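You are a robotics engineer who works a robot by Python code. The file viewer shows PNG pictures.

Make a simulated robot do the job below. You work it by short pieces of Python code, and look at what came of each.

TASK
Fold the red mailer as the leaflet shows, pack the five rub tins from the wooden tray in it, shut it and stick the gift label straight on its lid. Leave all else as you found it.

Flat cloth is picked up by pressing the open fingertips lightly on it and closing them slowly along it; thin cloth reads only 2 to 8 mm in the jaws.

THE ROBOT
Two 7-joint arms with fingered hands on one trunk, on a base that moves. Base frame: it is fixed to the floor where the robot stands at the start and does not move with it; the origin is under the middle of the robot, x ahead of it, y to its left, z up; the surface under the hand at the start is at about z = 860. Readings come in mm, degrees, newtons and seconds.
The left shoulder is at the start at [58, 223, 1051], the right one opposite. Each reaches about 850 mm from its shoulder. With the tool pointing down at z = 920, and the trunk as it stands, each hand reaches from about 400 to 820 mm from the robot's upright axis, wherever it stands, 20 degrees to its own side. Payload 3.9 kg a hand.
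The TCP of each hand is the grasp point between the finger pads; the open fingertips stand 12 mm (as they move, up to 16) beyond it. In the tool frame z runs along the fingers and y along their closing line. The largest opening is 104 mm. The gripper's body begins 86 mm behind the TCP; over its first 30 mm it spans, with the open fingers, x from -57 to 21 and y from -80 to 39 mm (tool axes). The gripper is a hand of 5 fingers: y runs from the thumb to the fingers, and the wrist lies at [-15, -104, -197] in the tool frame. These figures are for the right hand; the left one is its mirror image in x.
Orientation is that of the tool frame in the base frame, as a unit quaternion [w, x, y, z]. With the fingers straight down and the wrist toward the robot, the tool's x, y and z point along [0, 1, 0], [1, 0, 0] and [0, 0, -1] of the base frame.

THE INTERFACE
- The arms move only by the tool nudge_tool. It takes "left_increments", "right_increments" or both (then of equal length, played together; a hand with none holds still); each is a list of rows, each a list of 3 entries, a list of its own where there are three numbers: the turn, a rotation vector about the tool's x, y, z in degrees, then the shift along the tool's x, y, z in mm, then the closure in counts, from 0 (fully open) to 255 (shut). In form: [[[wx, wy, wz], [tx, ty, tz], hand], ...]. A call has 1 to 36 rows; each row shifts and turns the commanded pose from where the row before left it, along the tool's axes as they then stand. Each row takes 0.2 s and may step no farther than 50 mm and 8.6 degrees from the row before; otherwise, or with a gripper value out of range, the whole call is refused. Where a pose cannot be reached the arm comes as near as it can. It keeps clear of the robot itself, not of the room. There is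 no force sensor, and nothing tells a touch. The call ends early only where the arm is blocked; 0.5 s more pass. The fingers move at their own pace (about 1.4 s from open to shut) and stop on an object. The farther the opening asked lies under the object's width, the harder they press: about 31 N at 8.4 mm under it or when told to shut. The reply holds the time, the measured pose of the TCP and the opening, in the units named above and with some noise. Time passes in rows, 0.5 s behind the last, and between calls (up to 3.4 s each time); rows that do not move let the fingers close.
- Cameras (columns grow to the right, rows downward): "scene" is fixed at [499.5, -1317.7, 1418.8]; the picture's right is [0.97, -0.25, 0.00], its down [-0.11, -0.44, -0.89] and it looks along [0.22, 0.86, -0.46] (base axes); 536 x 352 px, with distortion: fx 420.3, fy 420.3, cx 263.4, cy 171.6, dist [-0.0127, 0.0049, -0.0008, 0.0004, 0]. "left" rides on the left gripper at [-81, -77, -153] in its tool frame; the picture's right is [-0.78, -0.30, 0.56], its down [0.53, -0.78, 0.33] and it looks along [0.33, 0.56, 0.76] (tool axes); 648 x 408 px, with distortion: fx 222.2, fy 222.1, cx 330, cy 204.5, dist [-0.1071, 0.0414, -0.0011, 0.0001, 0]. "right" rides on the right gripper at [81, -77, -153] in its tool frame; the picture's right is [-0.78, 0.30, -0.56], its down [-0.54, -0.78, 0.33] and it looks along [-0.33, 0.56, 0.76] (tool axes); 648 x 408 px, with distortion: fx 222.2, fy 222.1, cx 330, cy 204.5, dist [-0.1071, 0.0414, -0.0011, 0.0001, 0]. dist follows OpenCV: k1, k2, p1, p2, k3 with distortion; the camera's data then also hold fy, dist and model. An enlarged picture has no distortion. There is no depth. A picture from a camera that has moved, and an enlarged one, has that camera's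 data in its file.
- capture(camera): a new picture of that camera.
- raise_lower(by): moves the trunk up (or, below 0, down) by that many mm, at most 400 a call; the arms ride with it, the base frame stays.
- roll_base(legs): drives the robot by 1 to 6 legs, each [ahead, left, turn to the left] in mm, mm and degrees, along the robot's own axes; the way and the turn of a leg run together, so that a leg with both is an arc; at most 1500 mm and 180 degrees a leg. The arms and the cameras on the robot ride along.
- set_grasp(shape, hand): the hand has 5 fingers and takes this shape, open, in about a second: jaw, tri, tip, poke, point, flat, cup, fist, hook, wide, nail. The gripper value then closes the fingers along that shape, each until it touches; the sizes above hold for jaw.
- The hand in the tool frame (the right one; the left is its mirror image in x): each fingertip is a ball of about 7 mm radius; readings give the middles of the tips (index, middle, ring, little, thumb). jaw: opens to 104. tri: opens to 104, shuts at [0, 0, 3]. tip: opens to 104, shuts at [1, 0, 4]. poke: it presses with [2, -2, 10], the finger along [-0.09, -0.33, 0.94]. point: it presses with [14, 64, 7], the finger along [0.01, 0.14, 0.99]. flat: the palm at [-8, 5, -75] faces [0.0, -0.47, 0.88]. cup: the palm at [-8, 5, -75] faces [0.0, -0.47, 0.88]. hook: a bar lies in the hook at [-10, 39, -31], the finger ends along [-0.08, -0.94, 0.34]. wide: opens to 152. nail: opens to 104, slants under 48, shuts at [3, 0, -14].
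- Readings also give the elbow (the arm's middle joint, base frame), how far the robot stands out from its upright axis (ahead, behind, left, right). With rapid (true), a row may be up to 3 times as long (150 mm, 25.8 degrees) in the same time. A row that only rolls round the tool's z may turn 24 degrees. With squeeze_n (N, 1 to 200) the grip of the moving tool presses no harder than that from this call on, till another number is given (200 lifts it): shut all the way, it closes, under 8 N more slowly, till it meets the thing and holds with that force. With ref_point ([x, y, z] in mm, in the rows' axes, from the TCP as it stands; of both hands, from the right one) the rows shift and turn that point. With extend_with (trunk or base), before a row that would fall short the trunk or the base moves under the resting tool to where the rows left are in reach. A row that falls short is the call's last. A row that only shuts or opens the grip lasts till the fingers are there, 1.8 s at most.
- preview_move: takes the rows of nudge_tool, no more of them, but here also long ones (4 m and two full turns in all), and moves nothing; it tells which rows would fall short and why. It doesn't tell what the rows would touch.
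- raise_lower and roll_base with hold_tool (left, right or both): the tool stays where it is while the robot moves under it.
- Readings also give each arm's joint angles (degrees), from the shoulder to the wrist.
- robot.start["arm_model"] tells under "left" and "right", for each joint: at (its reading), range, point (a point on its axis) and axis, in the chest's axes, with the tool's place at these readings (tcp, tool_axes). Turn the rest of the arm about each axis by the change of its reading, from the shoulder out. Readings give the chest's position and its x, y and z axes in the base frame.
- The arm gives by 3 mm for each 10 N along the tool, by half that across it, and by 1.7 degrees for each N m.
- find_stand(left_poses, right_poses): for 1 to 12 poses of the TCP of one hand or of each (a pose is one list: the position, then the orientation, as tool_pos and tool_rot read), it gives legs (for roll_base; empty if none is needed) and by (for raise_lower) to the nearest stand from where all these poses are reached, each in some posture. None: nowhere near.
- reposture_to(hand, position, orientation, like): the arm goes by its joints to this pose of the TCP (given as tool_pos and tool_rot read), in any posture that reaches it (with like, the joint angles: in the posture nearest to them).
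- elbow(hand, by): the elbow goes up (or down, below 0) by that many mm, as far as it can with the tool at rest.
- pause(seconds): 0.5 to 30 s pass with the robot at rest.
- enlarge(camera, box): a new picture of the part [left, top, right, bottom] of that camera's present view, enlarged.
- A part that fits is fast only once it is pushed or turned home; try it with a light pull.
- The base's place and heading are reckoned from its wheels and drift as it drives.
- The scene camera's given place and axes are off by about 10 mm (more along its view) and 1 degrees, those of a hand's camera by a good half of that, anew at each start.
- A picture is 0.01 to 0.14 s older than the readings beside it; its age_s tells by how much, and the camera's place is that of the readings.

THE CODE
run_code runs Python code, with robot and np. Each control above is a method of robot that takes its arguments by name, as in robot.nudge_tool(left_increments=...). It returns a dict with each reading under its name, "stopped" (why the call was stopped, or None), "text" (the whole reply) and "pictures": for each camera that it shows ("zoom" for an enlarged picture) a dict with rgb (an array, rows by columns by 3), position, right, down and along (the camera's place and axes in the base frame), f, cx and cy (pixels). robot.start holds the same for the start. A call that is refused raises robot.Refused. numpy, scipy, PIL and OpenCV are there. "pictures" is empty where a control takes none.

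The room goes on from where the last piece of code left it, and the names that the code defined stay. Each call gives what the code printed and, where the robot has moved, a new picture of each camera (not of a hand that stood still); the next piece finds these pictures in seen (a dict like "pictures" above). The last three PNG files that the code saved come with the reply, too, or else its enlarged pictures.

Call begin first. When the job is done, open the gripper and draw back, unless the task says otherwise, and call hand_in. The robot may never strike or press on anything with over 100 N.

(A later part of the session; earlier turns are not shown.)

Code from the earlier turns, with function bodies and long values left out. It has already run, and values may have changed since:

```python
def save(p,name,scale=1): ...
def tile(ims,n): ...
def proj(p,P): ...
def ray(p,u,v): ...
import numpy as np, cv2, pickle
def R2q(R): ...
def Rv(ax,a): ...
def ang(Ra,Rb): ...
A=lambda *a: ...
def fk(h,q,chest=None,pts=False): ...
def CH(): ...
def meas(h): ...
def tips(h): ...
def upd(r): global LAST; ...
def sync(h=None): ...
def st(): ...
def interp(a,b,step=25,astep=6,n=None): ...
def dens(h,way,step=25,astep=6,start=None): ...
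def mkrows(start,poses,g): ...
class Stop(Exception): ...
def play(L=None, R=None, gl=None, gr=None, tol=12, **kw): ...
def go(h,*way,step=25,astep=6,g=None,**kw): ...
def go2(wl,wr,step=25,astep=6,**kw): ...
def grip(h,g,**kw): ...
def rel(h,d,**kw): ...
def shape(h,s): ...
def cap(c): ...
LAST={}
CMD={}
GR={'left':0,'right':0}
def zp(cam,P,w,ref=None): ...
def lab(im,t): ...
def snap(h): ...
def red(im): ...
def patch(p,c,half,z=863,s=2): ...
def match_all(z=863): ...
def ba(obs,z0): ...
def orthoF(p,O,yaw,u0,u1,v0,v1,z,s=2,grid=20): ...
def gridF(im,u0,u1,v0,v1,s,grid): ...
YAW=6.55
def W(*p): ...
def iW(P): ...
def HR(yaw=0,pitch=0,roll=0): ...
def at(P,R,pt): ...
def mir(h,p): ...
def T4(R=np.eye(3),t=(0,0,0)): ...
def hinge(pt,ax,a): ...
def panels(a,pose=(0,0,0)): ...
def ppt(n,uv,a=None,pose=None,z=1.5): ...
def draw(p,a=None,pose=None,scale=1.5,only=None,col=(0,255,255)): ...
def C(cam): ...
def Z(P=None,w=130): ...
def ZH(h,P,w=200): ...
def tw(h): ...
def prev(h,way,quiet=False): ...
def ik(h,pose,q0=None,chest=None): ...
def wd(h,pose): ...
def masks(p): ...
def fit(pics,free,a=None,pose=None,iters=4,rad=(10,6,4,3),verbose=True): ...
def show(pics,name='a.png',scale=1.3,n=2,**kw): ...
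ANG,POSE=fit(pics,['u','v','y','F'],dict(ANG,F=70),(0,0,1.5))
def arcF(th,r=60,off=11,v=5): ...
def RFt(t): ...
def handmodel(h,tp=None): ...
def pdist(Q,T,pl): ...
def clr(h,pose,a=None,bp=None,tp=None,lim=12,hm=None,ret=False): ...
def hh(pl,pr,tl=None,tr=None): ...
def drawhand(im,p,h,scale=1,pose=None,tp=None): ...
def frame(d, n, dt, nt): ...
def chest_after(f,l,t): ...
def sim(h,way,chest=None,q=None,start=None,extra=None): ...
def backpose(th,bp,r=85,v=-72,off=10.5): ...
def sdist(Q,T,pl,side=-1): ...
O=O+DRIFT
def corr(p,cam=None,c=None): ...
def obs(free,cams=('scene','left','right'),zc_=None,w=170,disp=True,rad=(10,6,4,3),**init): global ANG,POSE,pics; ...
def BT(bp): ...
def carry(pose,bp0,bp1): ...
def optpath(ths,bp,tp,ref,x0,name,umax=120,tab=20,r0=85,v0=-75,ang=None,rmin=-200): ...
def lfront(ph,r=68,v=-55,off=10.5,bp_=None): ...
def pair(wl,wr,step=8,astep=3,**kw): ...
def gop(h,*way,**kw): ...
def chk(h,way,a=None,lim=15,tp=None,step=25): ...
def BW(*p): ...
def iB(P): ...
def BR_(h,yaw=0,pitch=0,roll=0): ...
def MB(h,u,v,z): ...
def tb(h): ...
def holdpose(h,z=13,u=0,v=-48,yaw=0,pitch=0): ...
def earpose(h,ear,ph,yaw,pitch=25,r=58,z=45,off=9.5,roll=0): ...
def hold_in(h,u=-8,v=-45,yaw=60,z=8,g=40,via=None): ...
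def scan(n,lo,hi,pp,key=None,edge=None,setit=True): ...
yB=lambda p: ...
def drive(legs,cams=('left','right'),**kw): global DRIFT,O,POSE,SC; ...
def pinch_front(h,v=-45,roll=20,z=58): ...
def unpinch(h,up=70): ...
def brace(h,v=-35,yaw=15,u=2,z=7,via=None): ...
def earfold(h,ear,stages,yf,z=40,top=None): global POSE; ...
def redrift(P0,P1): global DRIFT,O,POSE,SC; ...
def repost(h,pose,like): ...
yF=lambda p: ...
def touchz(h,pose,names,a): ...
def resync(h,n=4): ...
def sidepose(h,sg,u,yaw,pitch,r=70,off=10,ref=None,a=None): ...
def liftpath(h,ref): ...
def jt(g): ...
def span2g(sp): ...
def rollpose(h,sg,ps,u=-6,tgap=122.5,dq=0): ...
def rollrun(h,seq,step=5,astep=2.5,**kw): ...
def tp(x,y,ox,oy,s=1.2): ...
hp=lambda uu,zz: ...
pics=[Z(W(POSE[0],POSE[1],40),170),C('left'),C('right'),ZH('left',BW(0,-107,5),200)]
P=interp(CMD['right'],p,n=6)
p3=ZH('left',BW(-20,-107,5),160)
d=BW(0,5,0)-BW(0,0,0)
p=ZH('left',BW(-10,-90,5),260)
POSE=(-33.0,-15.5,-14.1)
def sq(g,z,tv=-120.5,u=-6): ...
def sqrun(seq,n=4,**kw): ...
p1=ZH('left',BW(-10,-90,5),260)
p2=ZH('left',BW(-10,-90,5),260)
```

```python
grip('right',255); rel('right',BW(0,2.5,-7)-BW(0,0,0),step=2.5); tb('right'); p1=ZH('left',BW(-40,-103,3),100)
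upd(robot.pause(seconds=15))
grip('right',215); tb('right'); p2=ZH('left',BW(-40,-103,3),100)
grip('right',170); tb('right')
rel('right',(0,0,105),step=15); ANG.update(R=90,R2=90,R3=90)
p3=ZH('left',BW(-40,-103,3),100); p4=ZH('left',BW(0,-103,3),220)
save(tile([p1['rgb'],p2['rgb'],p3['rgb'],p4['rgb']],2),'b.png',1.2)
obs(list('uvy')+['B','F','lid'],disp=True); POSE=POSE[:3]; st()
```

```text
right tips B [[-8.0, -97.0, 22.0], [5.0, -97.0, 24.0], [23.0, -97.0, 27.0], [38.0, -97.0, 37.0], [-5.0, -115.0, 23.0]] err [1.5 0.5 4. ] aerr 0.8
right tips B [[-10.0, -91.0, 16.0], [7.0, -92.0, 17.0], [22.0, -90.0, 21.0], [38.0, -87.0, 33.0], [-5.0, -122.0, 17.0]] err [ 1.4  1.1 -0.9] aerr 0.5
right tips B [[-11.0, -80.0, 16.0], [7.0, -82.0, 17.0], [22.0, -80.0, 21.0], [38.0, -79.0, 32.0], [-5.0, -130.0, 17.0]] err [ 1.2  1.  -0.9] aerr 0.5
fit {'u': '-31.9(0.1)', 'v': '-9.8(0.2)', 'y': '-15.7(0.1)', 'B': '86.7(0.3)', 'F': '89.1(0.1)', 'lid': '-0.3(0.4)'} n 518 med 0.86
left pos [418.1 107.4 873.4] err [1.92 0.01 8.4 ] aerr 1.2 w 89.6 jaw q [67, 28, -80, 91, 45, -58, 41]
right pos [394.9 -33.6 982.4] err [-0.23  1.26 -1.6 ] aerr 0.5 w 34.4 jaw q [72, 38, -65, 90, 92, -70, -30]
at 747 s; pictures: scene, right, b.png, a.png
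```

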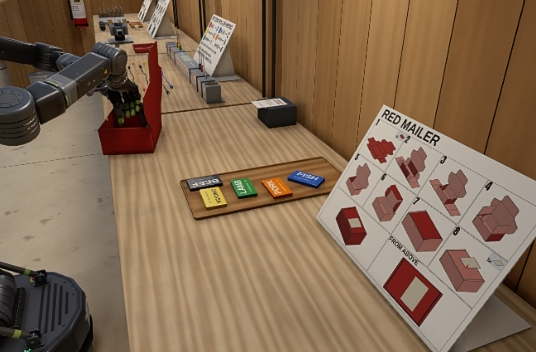

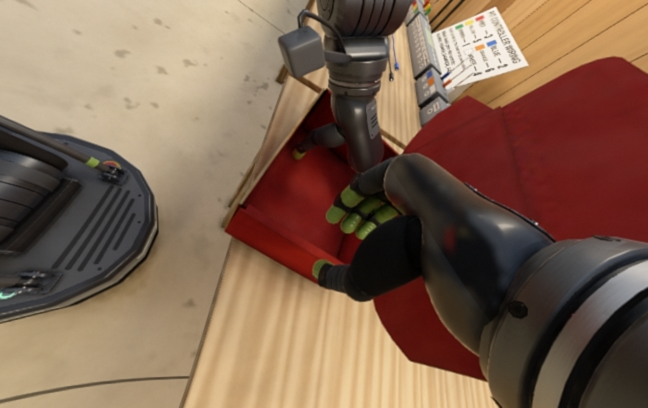

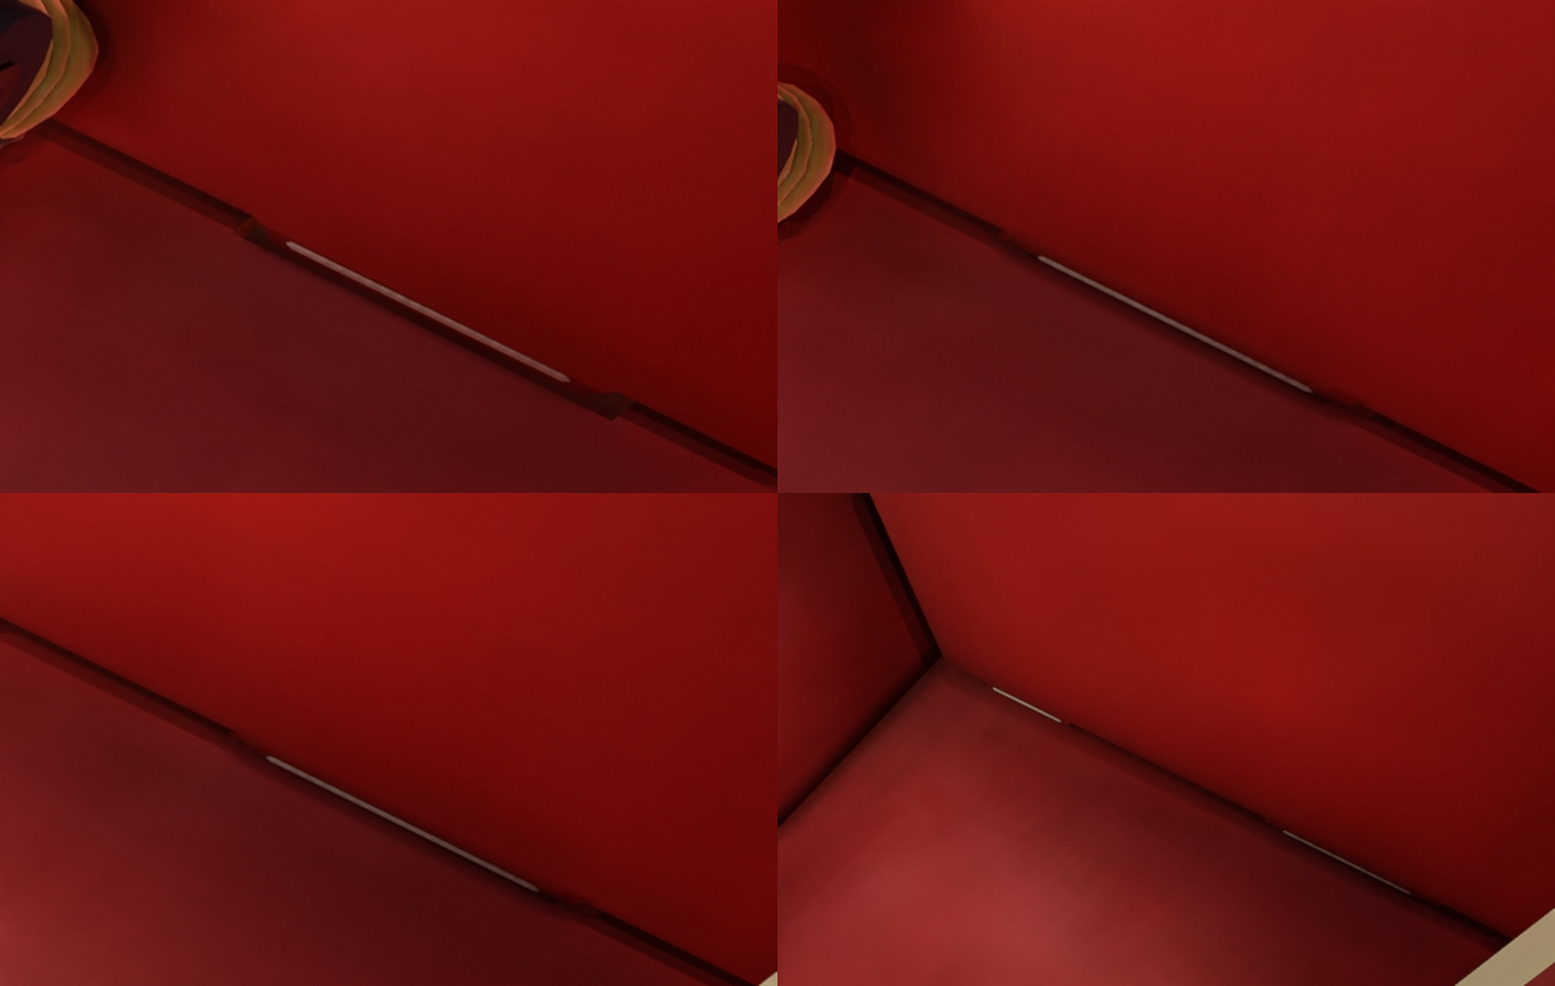

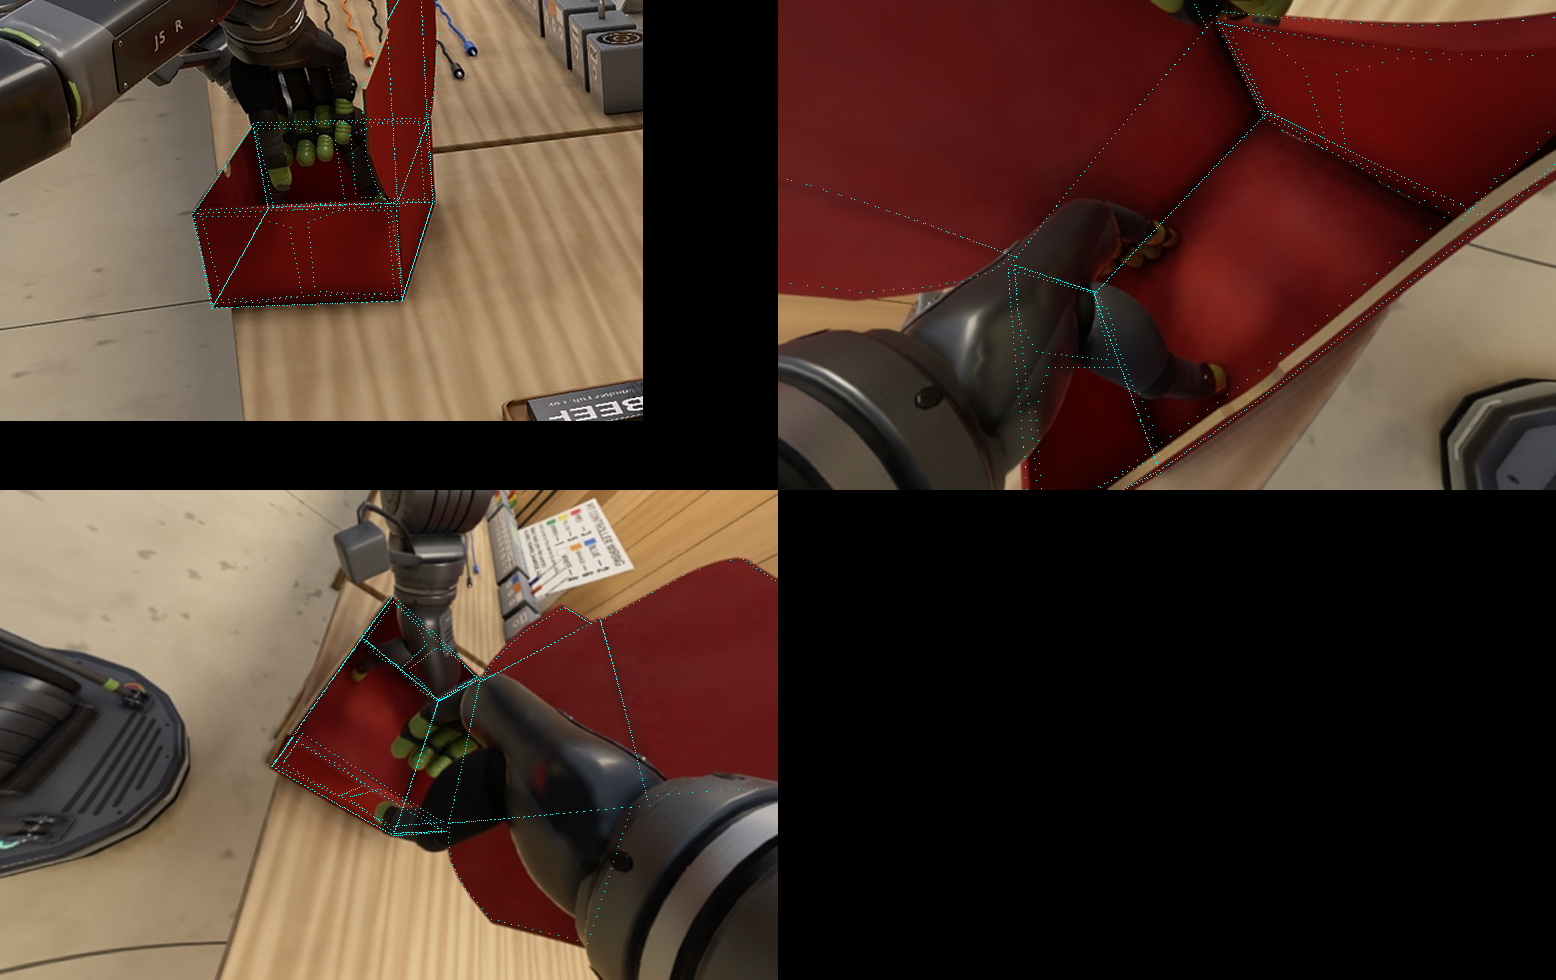

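```python
hp=lambda uu,zz: holdpose('left',zz,uu,-40,15)
way=[(BW(-25,-150,165),BR_('right',75,5)),(W(-20,-330,190),HR(35,10,0))]
chk('right',way,lim=15); gop('right',*way,step=25)
POSEb=POSE
c=CMD['left']; rel('left',(0,0,18),step=6); grip('left',70)
way=[hp(-6,70),hp(-14,130),(BW(-60,60,160),BR_('left',15,5))]
chk('left',way,lim=12); gop('left',*way,step=22)
print(LAST['text'] if 'text' in LAST else LAST.keys())
obs(list('uvy')+['B','F','lid','DR','DL','T'],disp=True); POSE=POSE[:3]; st()
```

```text
right min clearances {'DR': (6, 'ring2', 5)}
left min clearances {'F': (9, 'thumb2', 0)}
time_s: 755.7
left_tool_pos: [366.4, 145.7, 1018.9]
left_tool_rot: [0.038, 0.838, 0.545, 0.022]
left_gripper_width: 73.0
left_shape: jaw
left_fingertips: [[-5.8, 45.3, 3.9], [11.4, 44.4, 3.8], [26.9, 44.8, 0.6], [43.0, 47.2, -13.9], [0.8, -44.9, 2.2]]
left_joint angles: [77.4, 41.4, -72.0, 112.5, 57.2, -68.9, 40.9]
left_elbow: [107.3, 463.5, 1147.3]
right_tool_pos: [464.5, -239.2, 1046.4]
right_tool_rot: [0.035, 0.407, 0.909, 0.081]
right_gripper_width: 34.4
right_shape: jaw
right_fingertips: [[5.9, 25.2, 4.4], [-12.0, 23.2, 3.2], [-27.0, 25.3, -0.4], [-42.7, 26.8, -11.4], [0.0, -24.9, 2.9]]
right_joint angles: [68.0, 63.5, -54.5, 92.7, 89.3, -58.5, -12.0]
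right_elbow: [110.5, -474.2, 1149.6]
left joints allow a turn about the tool's z of: [190.0, -140.0]
trunk travel left (down, up): [-317.0, 75.0]
robot x, y, heading: [-112.1, 9.3, 6.3]
stands out: [610.0, 357.0, 496.0, 583.0]
chest position: [-137.9, 7.6, 1202.2]
chest axes: [[0.9935, 0.1116, -0.0226], [-0.1116, 0.9938, 0.0007], [0.0225, 0.0018, 0.9997]]
fit {'u': '-31.2(0.1)', 'v': '-8.5(0.1)', 'y': '-16.0(0.1)', 'B': '86.6(0.4)', 'F': '87.2(0.1)', 'lid': '-0.1(0.5)', 'DR': '6.9(0.4)', 'DL': '-0.3(0.5)', 'T': '-1.2(1.3)'} n 562 med 0.77
left pos [ 366.4  145.7 1018.9] err [0.57 1.23 0.9 ] aerr 0.3 w 73.0 jaw q [77, 41, -72, 112, 57, -69, 41]
right pos [ 464.5 -239.2 1046.4] err [ 0.64  1.83 -1.6 ] aerr 0.3 w 34.4 jaw q [68, 64, -54, 93, 89, -58, -12]
at 756 s; pictures: scene, right, left, a.png
```

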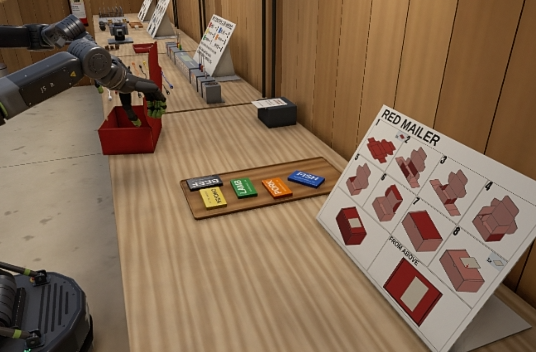

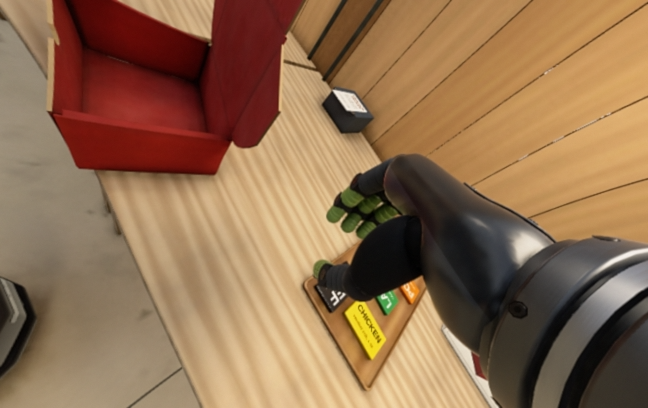

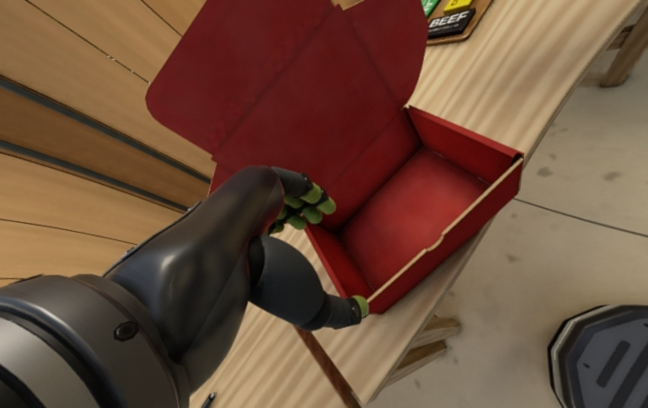

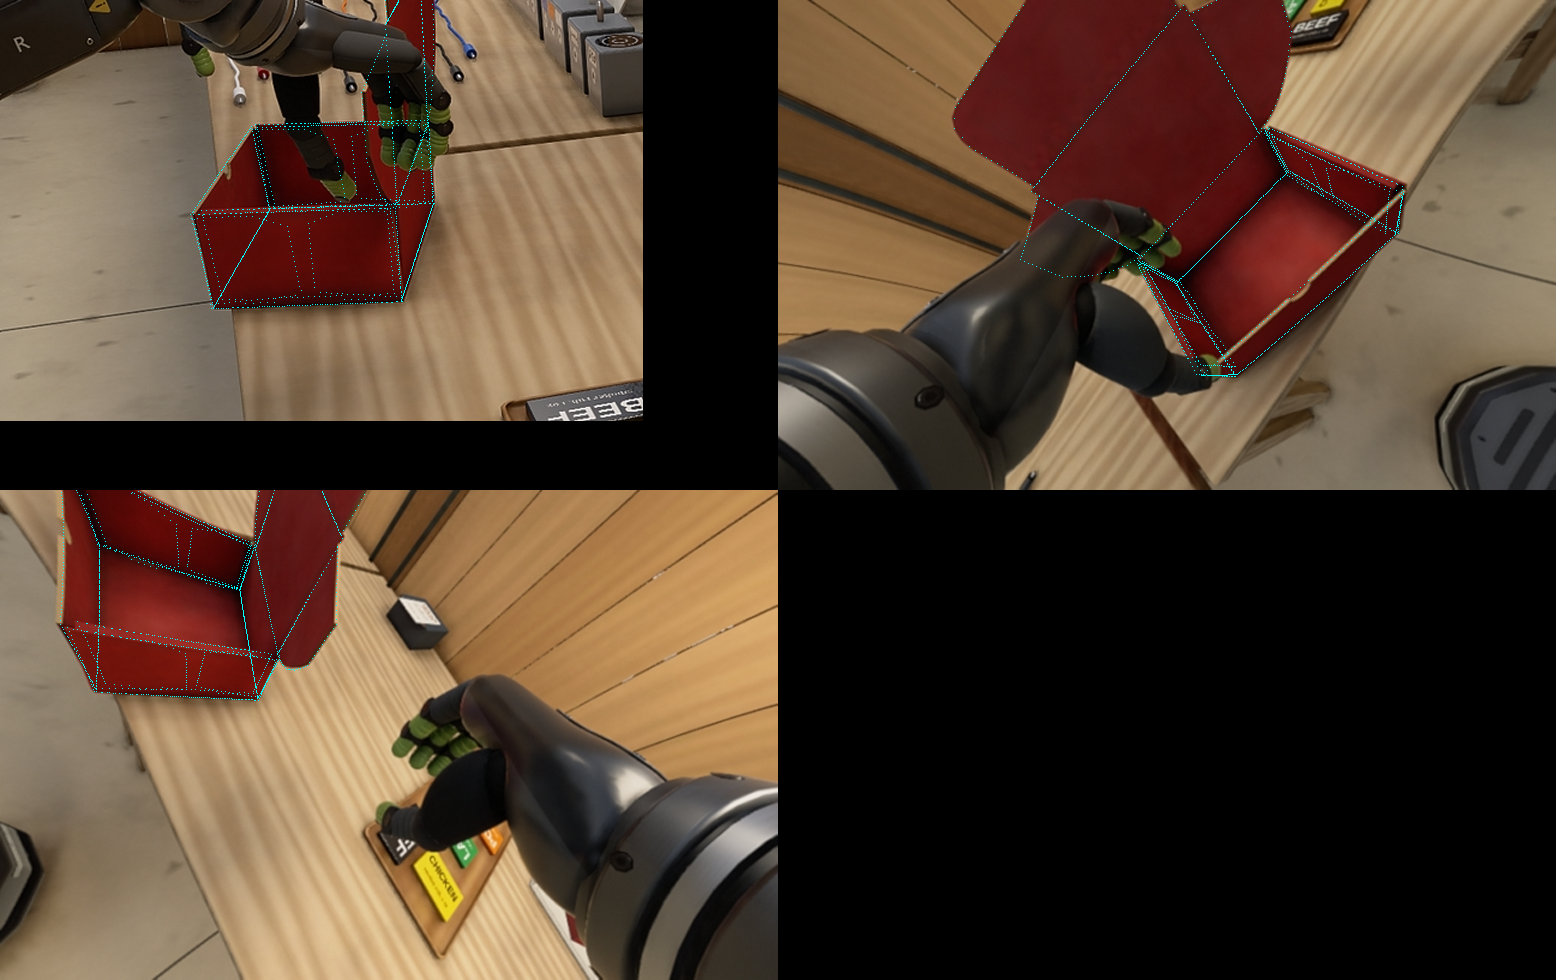

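```python
way=[(W(-20,-470,190),HR(15,10,0)),(W(-20,-570,190),HR(0,10,0))]
sim('right',way)
gop('right',*way,step=30); st()
pr=C('right'); zr=ZH('right',W(250,-460,20),260); zs=Z(W(260,-460,20),200); zl=Z(W(300,-750,130),260)
save(tile([pr['rgb'],zr['rgb'],zs['rgb'],zl['rgb']],2),'a.png',1.25)
```

```text
[ 67  73 -54  85  87 -55  -7] e 0.0 wd 493 elb [-444 -546  306] 
[ 67  74 -54  74  83 -54  -4] e 0.0 wd 526 elb [-453 -550  312] 
left pos [ 366.2  144.4 1019.3] err [ 0.37 -0.07  1.3 ] aerr 0.3 w 73.0 jaw q [77, 41, -72, 112, 57, -69, 41]
right pos [ 491.8 -478.2 1046.1] err [ 0.56  1.27 -1.9 ] aerr 0.5 w 34.4 jaw q [66, 75, -53, 76, 84, -53, -4]
at 759 s; pictures: scene, right, a.png
```

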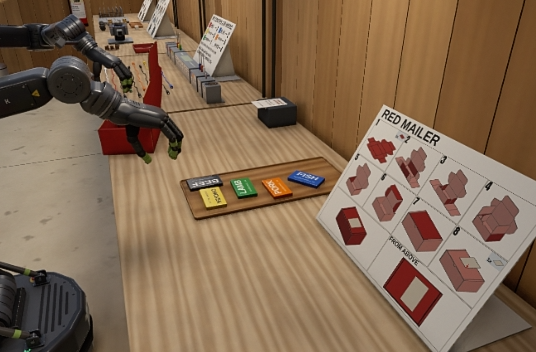

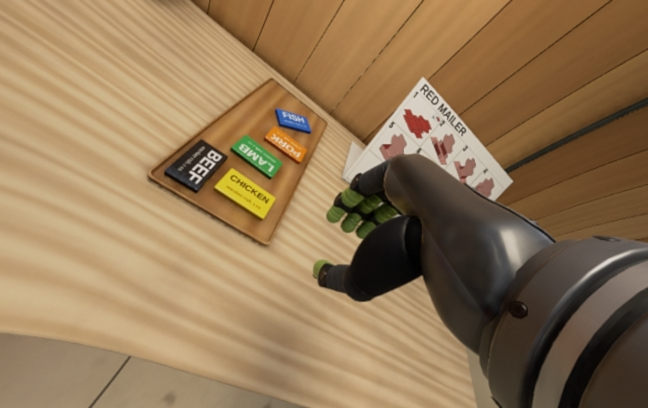

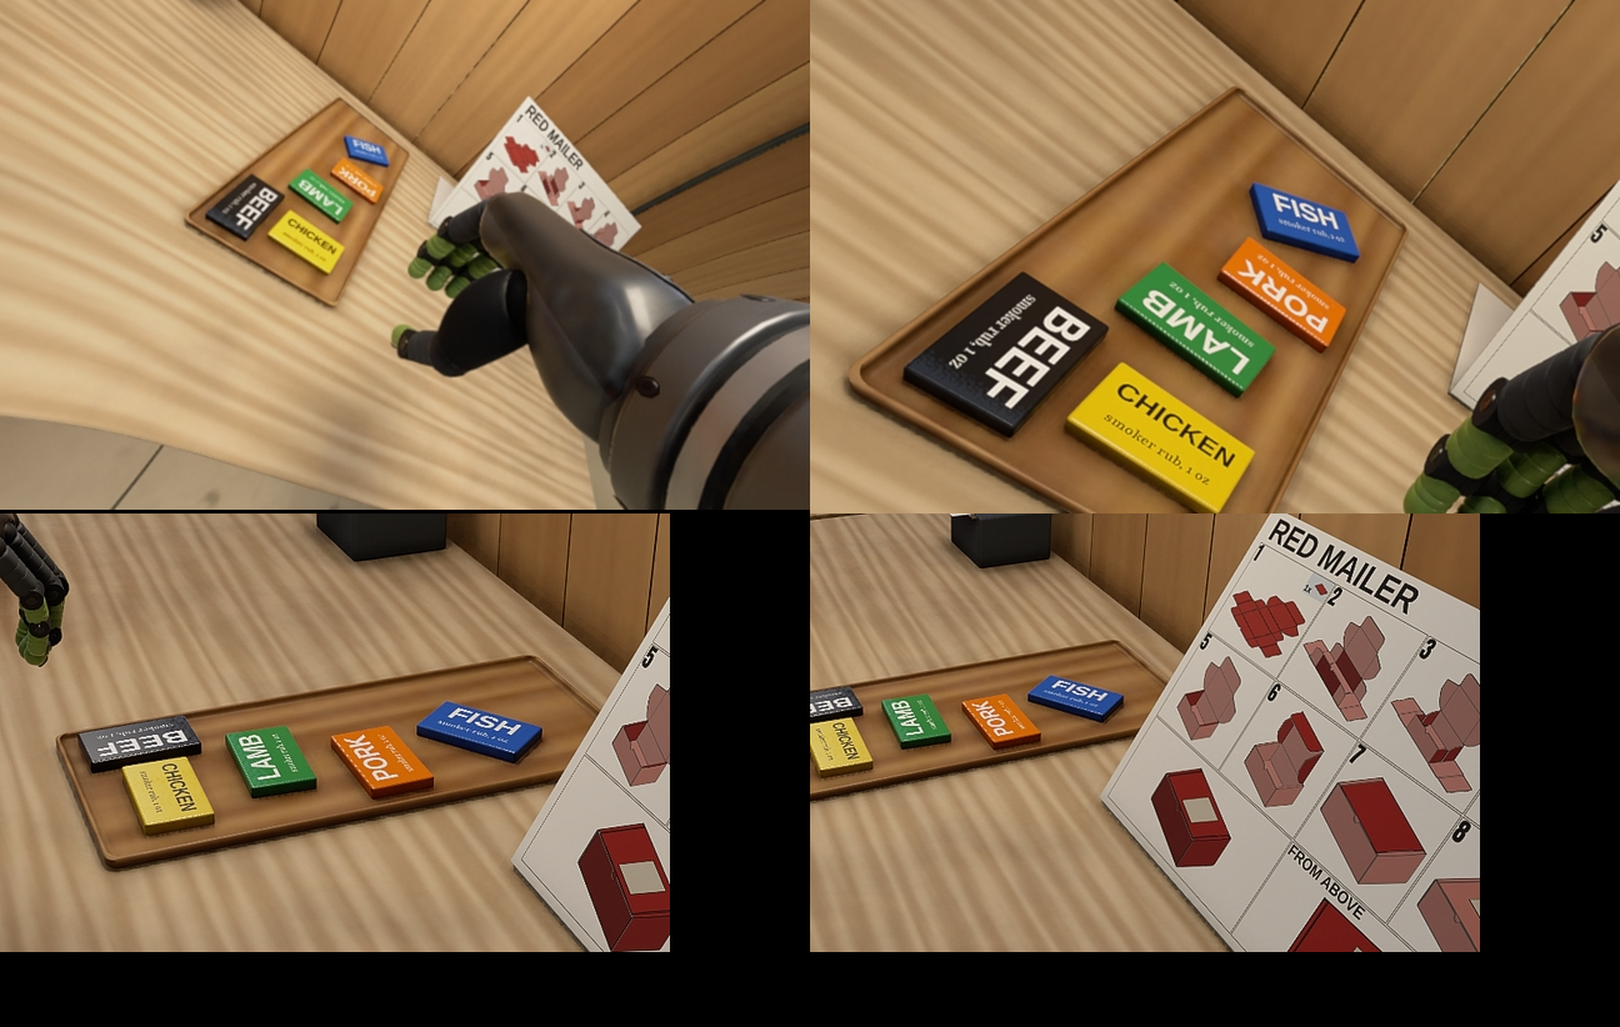

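```python
def tri(obsl):
    M=np.zeros((3,3));b=np.zeros(3)
    for p,(u,v) in obsl:
        d=ray(p,u,v); d=d[1] if isinstance(d,tuple) else d; d=d/np.linalg.norm(d); Q=np.eye(3)-np.outer(d,d); M+=Q; b+=Q@p['position']
    X=np.linalg.solve(M,b); return X,[np.linalg.norm(proj(p,X)-A(u,v)) for p,(u,v) in obsl]
TR={'BEEF':[(905,367),(1024,272),(1108,327),(1010,427)],'CHICKEN':[(1068,418),(1119,363),(1254,450),(1216,510)],'LAMB':[(1116,301),(1163,262),(1275,343),(1241,385)],'PORK':[(1218,268),(1251,238),(1347,311),(1326,343)],'FISH':[(1263,227),(1253,183),(1343,202),(1358,254)]}
TS={'BEEF':[(79,731),(188,716),(201,745),(90,762)],'CHICKEN':[(122,767),(188,758),(214,814),(145,825)],'LAMB':[(226,733),(288,727),(316,780),(253,788)],'PORK':[(331,735),(385,726),(433,777),(376,788)],'FISH':[(417,727),(443,701),(543,724),(517,751)]}
for n in TR:
    out=[]
    for a,b in zip(TR[n],TS[n]):
        X,e=tri([(zr,((a[0]-810)/1.25,a[1]/1.25)),(zs,(b[0]/1.25,(b[1]-513.75)/1.25))]); out.append(iW(X))
        print(n,np.round(iW(X),1),np.round(e,1))
    out=np.array(out); print('  sides',np.round(np.linalg.norm(out-np.roll(out,1,0),axis=1),1))
o1=orthoF(zr,O,YAW,40,470,-590,-350,858+16,s=2); o2=orthoF(zs,O,YAW,40,470,-590,-350,858+16,s=2)
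save(np.hstack([o1,o2]),'a.png',1.2)
```

```text
BEEF [  65.5 -378.5   16.5] [7.1 4. ]
BEEF [ 157.7 -377.3   11.7] [5.5 3.7]
BEEF [ 154.7 -428.3   12.5] [3.3 2.4]
BEEF [  64.5 -427.5   15.1] [4.4 2.7]
  sides [49.  92.3 51.1 90.3]
CHICKEN [  85.8 -444.2   14.9] [4.4 2.9]
CHICKEN [ 138.3 -444.8   11.7] [4.9 3.5]
CHICKEN [ 133.2 -534.5   14.2] [2.8 2.3]
CHICKEN [  81.9 -531.6   14.9] [3.  2.3]
  sides [87.5 52.5 89.8 51.3]
LAMB [ 176.8 -421.4   13.8] [5.7 4.2]
LAMB [ 229.7 -425.4   12.2] [3.5 2.8]
LAMB [ 222.5 -512.9   13.7] [0.6 0.6]
LAMB [ 172.5 -508.2   13.7] [2.  1.7]
  sides [86.9 53.1 87.8 50.2]
PORK [ 256.6 -453.6   13.6] [3.6 3.1]
PORK [ 302.5 -458.7   16.5] [2.2 2. ]
PORK [ 304.3 -547.    15.4] [2.8 2.9]
PORK [ 258.2 -544.    13.9] [2.9 2.9]
  sides [90.3 46.4 88.3 46.3]
FISH [ 330.9 -460.1   11. ] [1.9 1.7]
FISH [ 366.4 -434.1   15.2] [2.6 2.4]
FISH [ 426.7 -500.3   16.9] [0.3 0.3]
FISH [ 383.7 -533.6   14.4] [3.2 3.4]
  sides [90.6 44.2 89.5 54.5]
at 759 s; pictures: a.png
```

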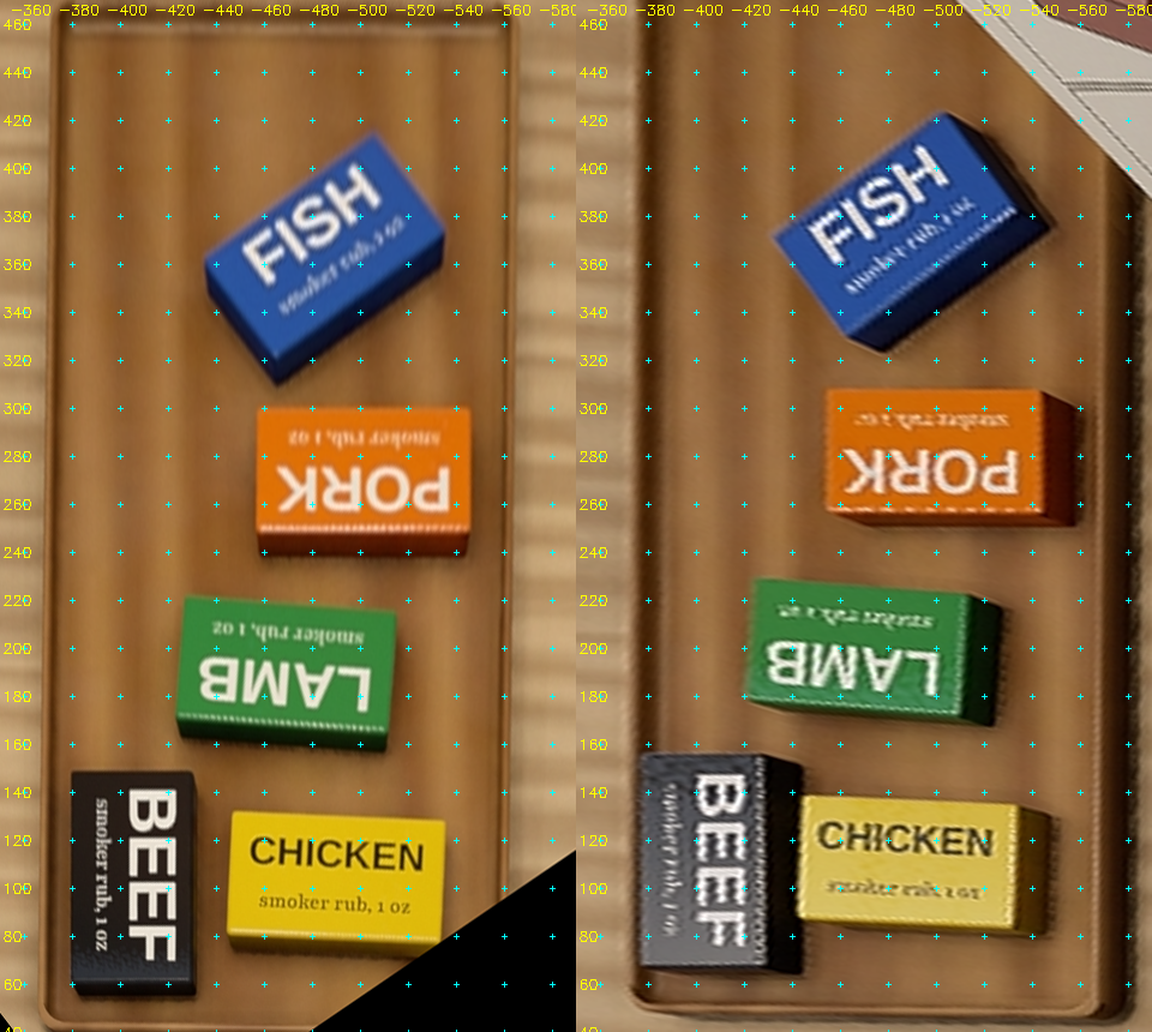

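```python
TIN={'CHICKEN':(108,-489,-2),'LAMB':(199,-468,-3.5),'PORK':(279,-500,0),'FISH':(372,-483,38),'BEEF':(110,-403,90)}
def pq(p): return [float(x) for x in p[0]]+R2q(p[1])
def tinpose(n,z=18,dx=5):
    u,v,y=TIN[n]; R=HR(y,0,0); return at(W(u,v,z),R,A(-dx,0,0))
for names in (['CHICKEN'],['PORK'],['FISH'],list(TIN)):
    r=robot.find_stand(right_poses=[pq(tinpose(n)) for n in names]); print(names,r['text'][:300])
print(robot.start['text'][:1500])
print(np.round(iW(A(-112.1,9.3,858))))
```

```text
['CHICKEN'] legs: [[150.0, 0.0, 0.0]]
by: 0.0
['PORK'] legs: [[300.0, -75.0, 0.0]]
by: 0.0
['FISH'] legs: [[375.0, -225.0, 0.0]]
by: 0.0
['CHICKEN', 'LAMB', 'PORK', 'FISH', 'BEEF'] legs: [[375.0, -150.0, 0.0]]
by: 0.0
time_s: 0.0
left_tool_pos: [508.9, 317.1, 1070.4]
left_tool_rot: [0.0, 0.707, 0.707, -0.001]
left_gripper_width: 103.6
left_shape: jaw
left_fingertips: [[-6.1, 58.8, 2.9], [11.3, 58.9, 4.0], [28.1, 60.4, 0.1], [43.1, 56.9, -19.7], [0.0, -58.9, 2.5]]
left_joint angles: [88.5, 48.9, -28.5, 103.7, 63.7, -115.2, 32.3]
left_elbow: [277.8, 466.2, 1026.5]
right_tool_pos: [423.1, -105.8, 1127.5]
right_tool_rot: [0.0, 0.707, 0.707, -0.001]
right_gripper_width: 103.6
right_shape: jaw
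right_fingertips: [[6.4, 57.5, 3.1], [-11.1, 58.8, 4.7], [-28.4, 59.0, -0.7], [-43.1, 57.2, -19.3], [-0.1, -59.0, 2.0]]
right_joint angles: [131.9, 35.6, -72.3, 110.8, 91.7, -105.3, 74.8]
right_elbow: [289.1, -398.3, 1203.5]
trunk travel left (down, up): [-175.0, 216.0]
robot x, y, heading: [0.3, 3.4, -0.1]
stands out: [584.0, 424.0, 544.0, 468.0]
chest position: [20.6, 0.7, 1055.7]
chest axes: [[0.9857, -0.0001, -0.1683], [0.0, 1.0, -0.0008], [0.1683, 0.0008, 0.9857]]
[-564.  -16.    0.]
at 759 s; pictures: scene
```

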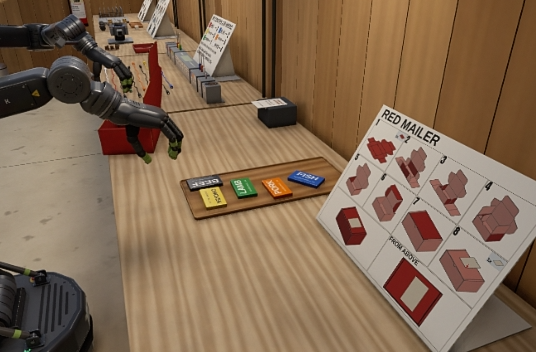

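```python
wl=[(W(-110,170,200),HR(-30,5,0)),(W(-190,380,250),HR(-25,5,0))]
sim('left',wl); gop('left',*wl,step=30)
P=ppt('F',(-77-58,-15)); R=BR_('right',0,90-ANG['F'],20)
way=[(W(-80,-380,190),HR(5,10,5)),(W(-140,-150,170),BR_('right',8,5,15)),(P+A(0,0,80),R)]
chk('right',way,lim=20); sim('right',way)
gop('right',*way,g=130,step=30); st()
obs(list('uvy')+['F'],disp=False); POSE=POSE[:3]
pinch_front('right',v=-15); tb('right'); st()
```

```text
[ 78  61 -66 121  71 -67  31] e 0.0 wd 346 elb [-377  484  316] 
[ 80  98 -62 118 102 -62  -4] e 0.0 wd 361 elb [-573  533  361] 
right min clearances {}
[ 63  80 -55 112  70 -55  31] e 0.0 wd 387 elb [-482 -557  319] 
[ 65  50 -60 134  44 -89  84] e 0.0 wd 286 elb [-345 -477  255] 
[ 66  20 -70 117  29 -99 100] e 0.0 wd 363 elb [-265 -335  217] 
left pos [ 214.   446.3 1107.4] err [ 0.02  1.36 -0.6 ] aerr 0.4 w 73.0 jaw q [77, 98, -59, 118, 102, -62, -3]
right pos [336.   77.4 996.2] err [ 1.13  2.04 -1.23] aerr 0.5 w 50.8 jaw q [66, 21, -70, 118, 28, -99, 100]
fit {'u': '-31.0(0.1)', 'v': '-9.7(0.1)', 'y': '-15.9(0.0)', 'F': '88.2(0.2)'} n 578 med 0.85
right min clearances {}
right tips B [[-75.0, -7.0, 57.0], [-72.0, -24.0, 51.0], [-72.0, -40.0, 49.0], [-74.0, -59.0, 54.0], [-86.0, -14.0, 56.0]] err [ 1.6  0.3 -1.6] aerr 0.4
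left pos [ 214.1  446.5 1107.3] err [ 0.12  1.56 -0.7 ] aerr 0.4 w 73.0 jaw q [77, 98, -59, 118, 102, -62, -3]
right pos [337.8  74.1 915.9] err [ 1.65  0.08 -1.57] aerr 0.4 w 0.6 jaw q [59, 23, -76, 114, 21, -89, 103]
at 772 s; pictures: scene, right, left, 875_zoom.png
```

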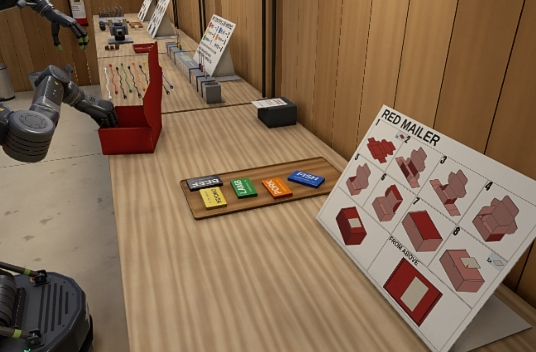

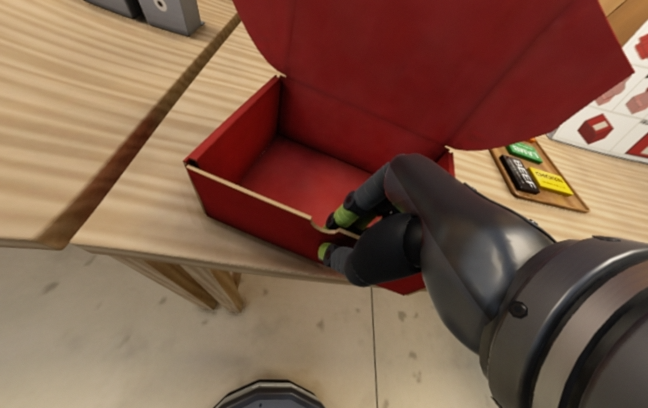

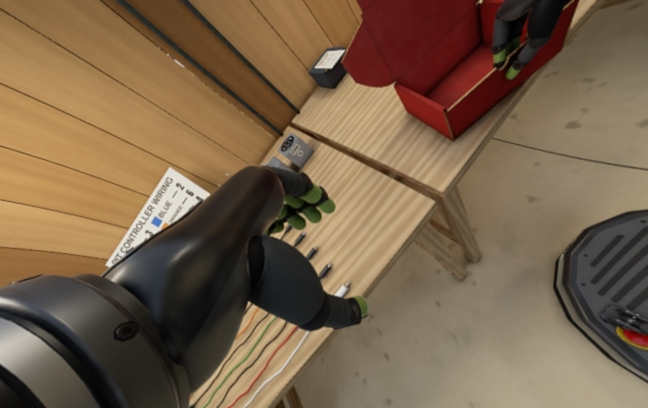

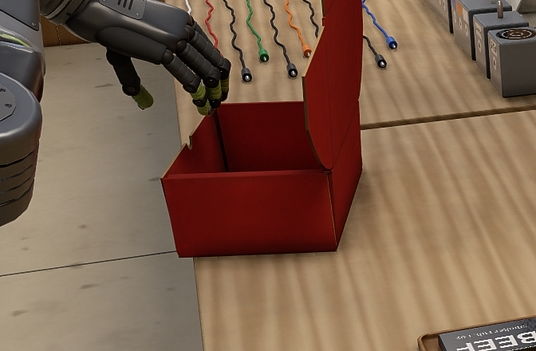

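```python
bp0=tuple(POSE); tgt=(115,-105,2); c0=CMD['right']
way=[carry(c0,bp0,tuple(np.array(bp0)+(np.array(tgt)-np.array(bp0))*k/6)) for k in range(1,7)]
gop('right',*way,step=12,astep=2.5); POSE=tgt
unpinch('right',80)
gop('left',(W(-150,290,220),HR(-28,5,0)),step=20)
obs(list('uvy')+['F','B','lid'],disp=True); POSE=POSE[:3]; st()
```

```text
fit {'u': '117.3(0.2)', 'v': '-112.1(0.1)', 'y': '-2.9(0.0)', 'F': '86.3(0.4)', 'B': '86.2(0.2)', 'lid': '0.9(0.4)'} n 559 med 1.00
left pos [ 262.8  360.6 1078. ] err [-1.18  0.51  0.  ] aerr 0.6 w 73.0 jaw q [74, 83, -59, 123, 87, -62, 14]
right pos [494.9 -29.6 998. ] err [-1.69 -0.94  0.53] aerr 0.4 w 48.3 jaw q [74, 37, -69, 89, 58, -60, 56]
at 783 s; pictures: scene, right, left, a.png
```

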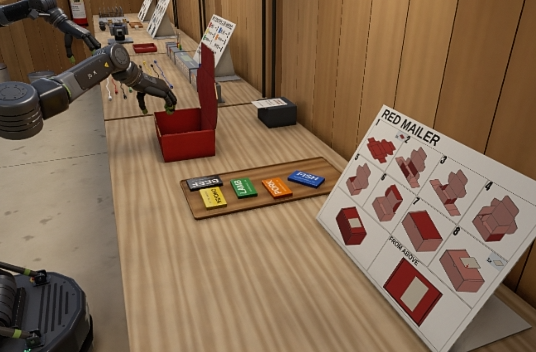

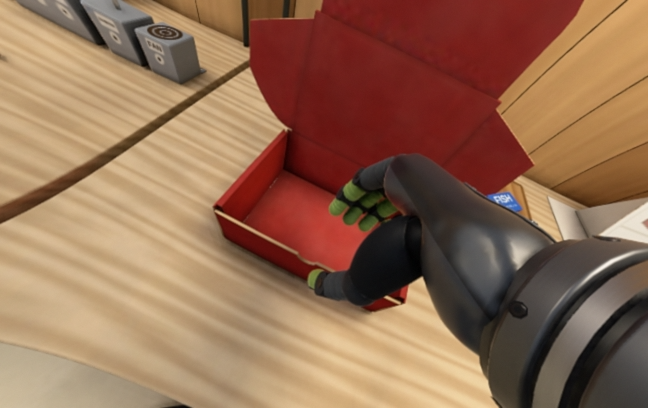

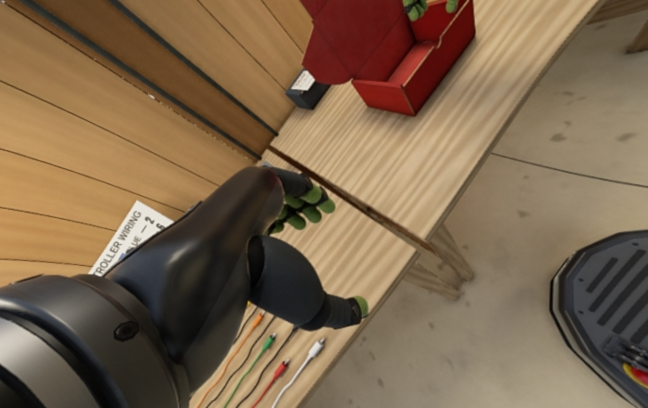

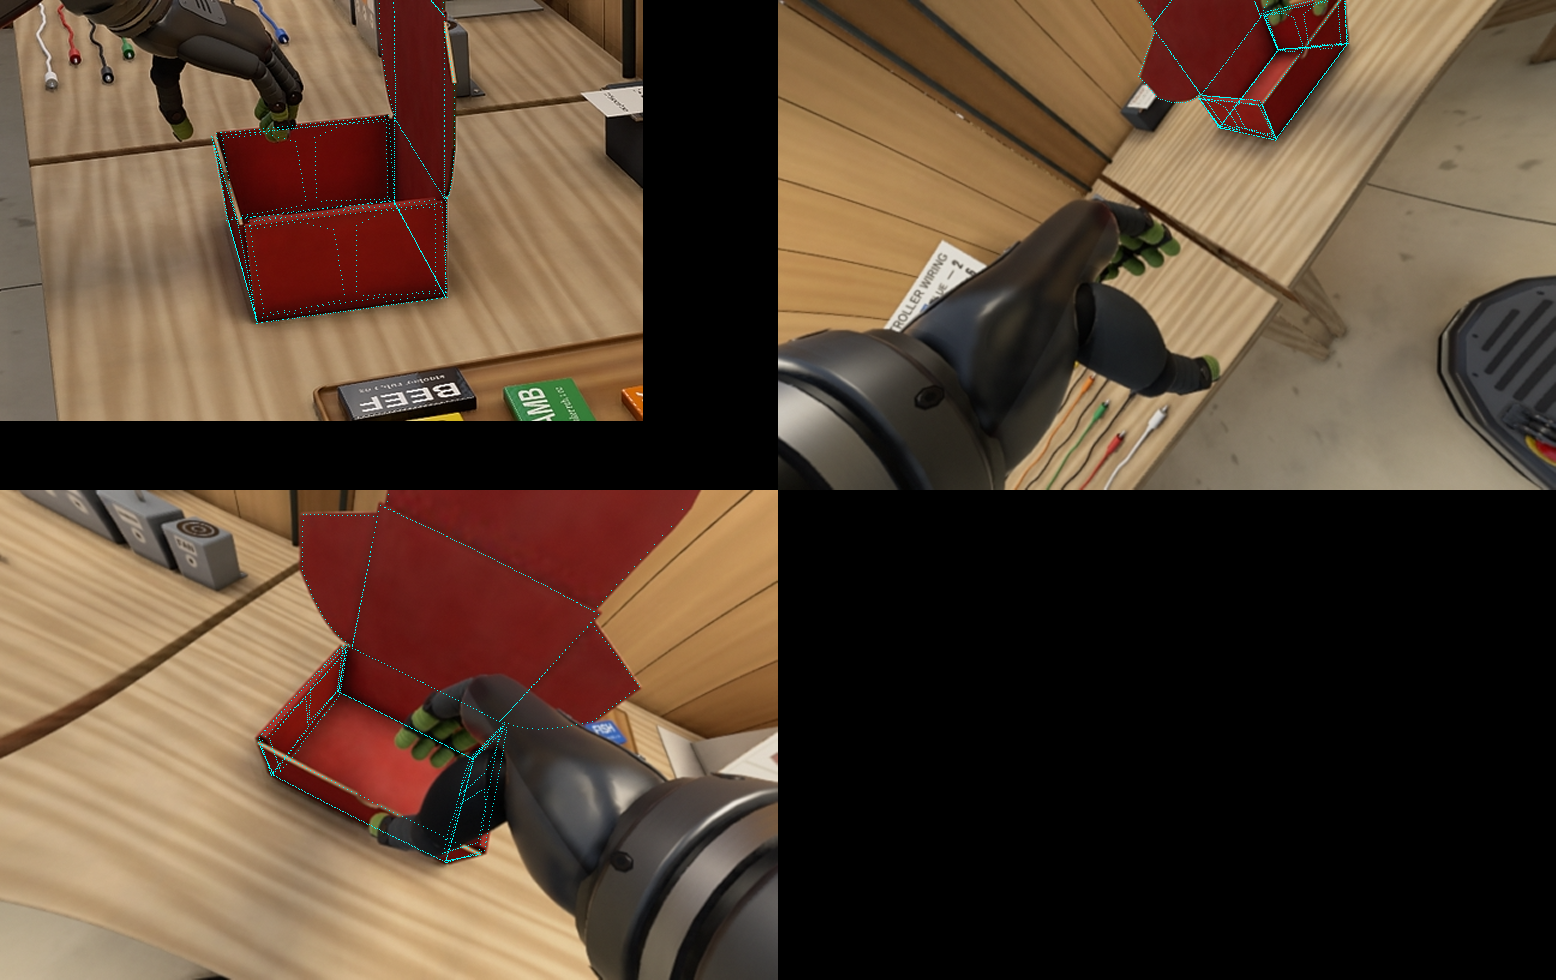

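```python
way=[(W(-20,-190,175),HR(0,5,10)),(W(-60,-340,190),HR(0,5,0))]
chk('right',way,lim=20); sim('right',way); gop('right',*way,step=28)
P0,P1=drive([[160,-180,0]])
st(); print(np.round(iW(A(*LAST['robot x, y, heading'][:2],858))))
save(tile([p['rgb'] for p in pics]+[C('scene')['rgb']],2),'a.png',1.2)
```

```text
right min clearances {}
[ 77  49 -69 107  54 -71  60] e 0.0 wd 409 elb [-325 -472  295] 
[ 78  69 -68 112  61 -69  44] e 0.0 wd 388 elb [-417 -537  320] 
fit {'u': '117.7(0.1)', 'v': '-112.4(0.1)', 'y': '-2.8(0.1)'} n 446 med 1.00
drive None [68.3, -150.4, 6.4]
fit {'u': '116.2(0.2)', 'v': '-113.9(0.1)', 'y': '-3.3(0.1)'} n 299 med 0.88
apparent shift [-1.43 -1.59 -0.43  0.    0.    0.  ]
left pos [ 445.8  196.5 1080.3] err [0. 0. 0.] aerr 0.0 w 73.0 jaw q [74, 83, -59, 122, 87, -62, 13]
right pos [ 607.  -416.8 1046.4] err [0. 0. 0.] aerr 0.0 w 48.3 jaw q [78, 69, -69, 112, 60, -68, 44]
[-403. -195.    0.]
at 788 s; pictures: scene, right, left, a.png
```

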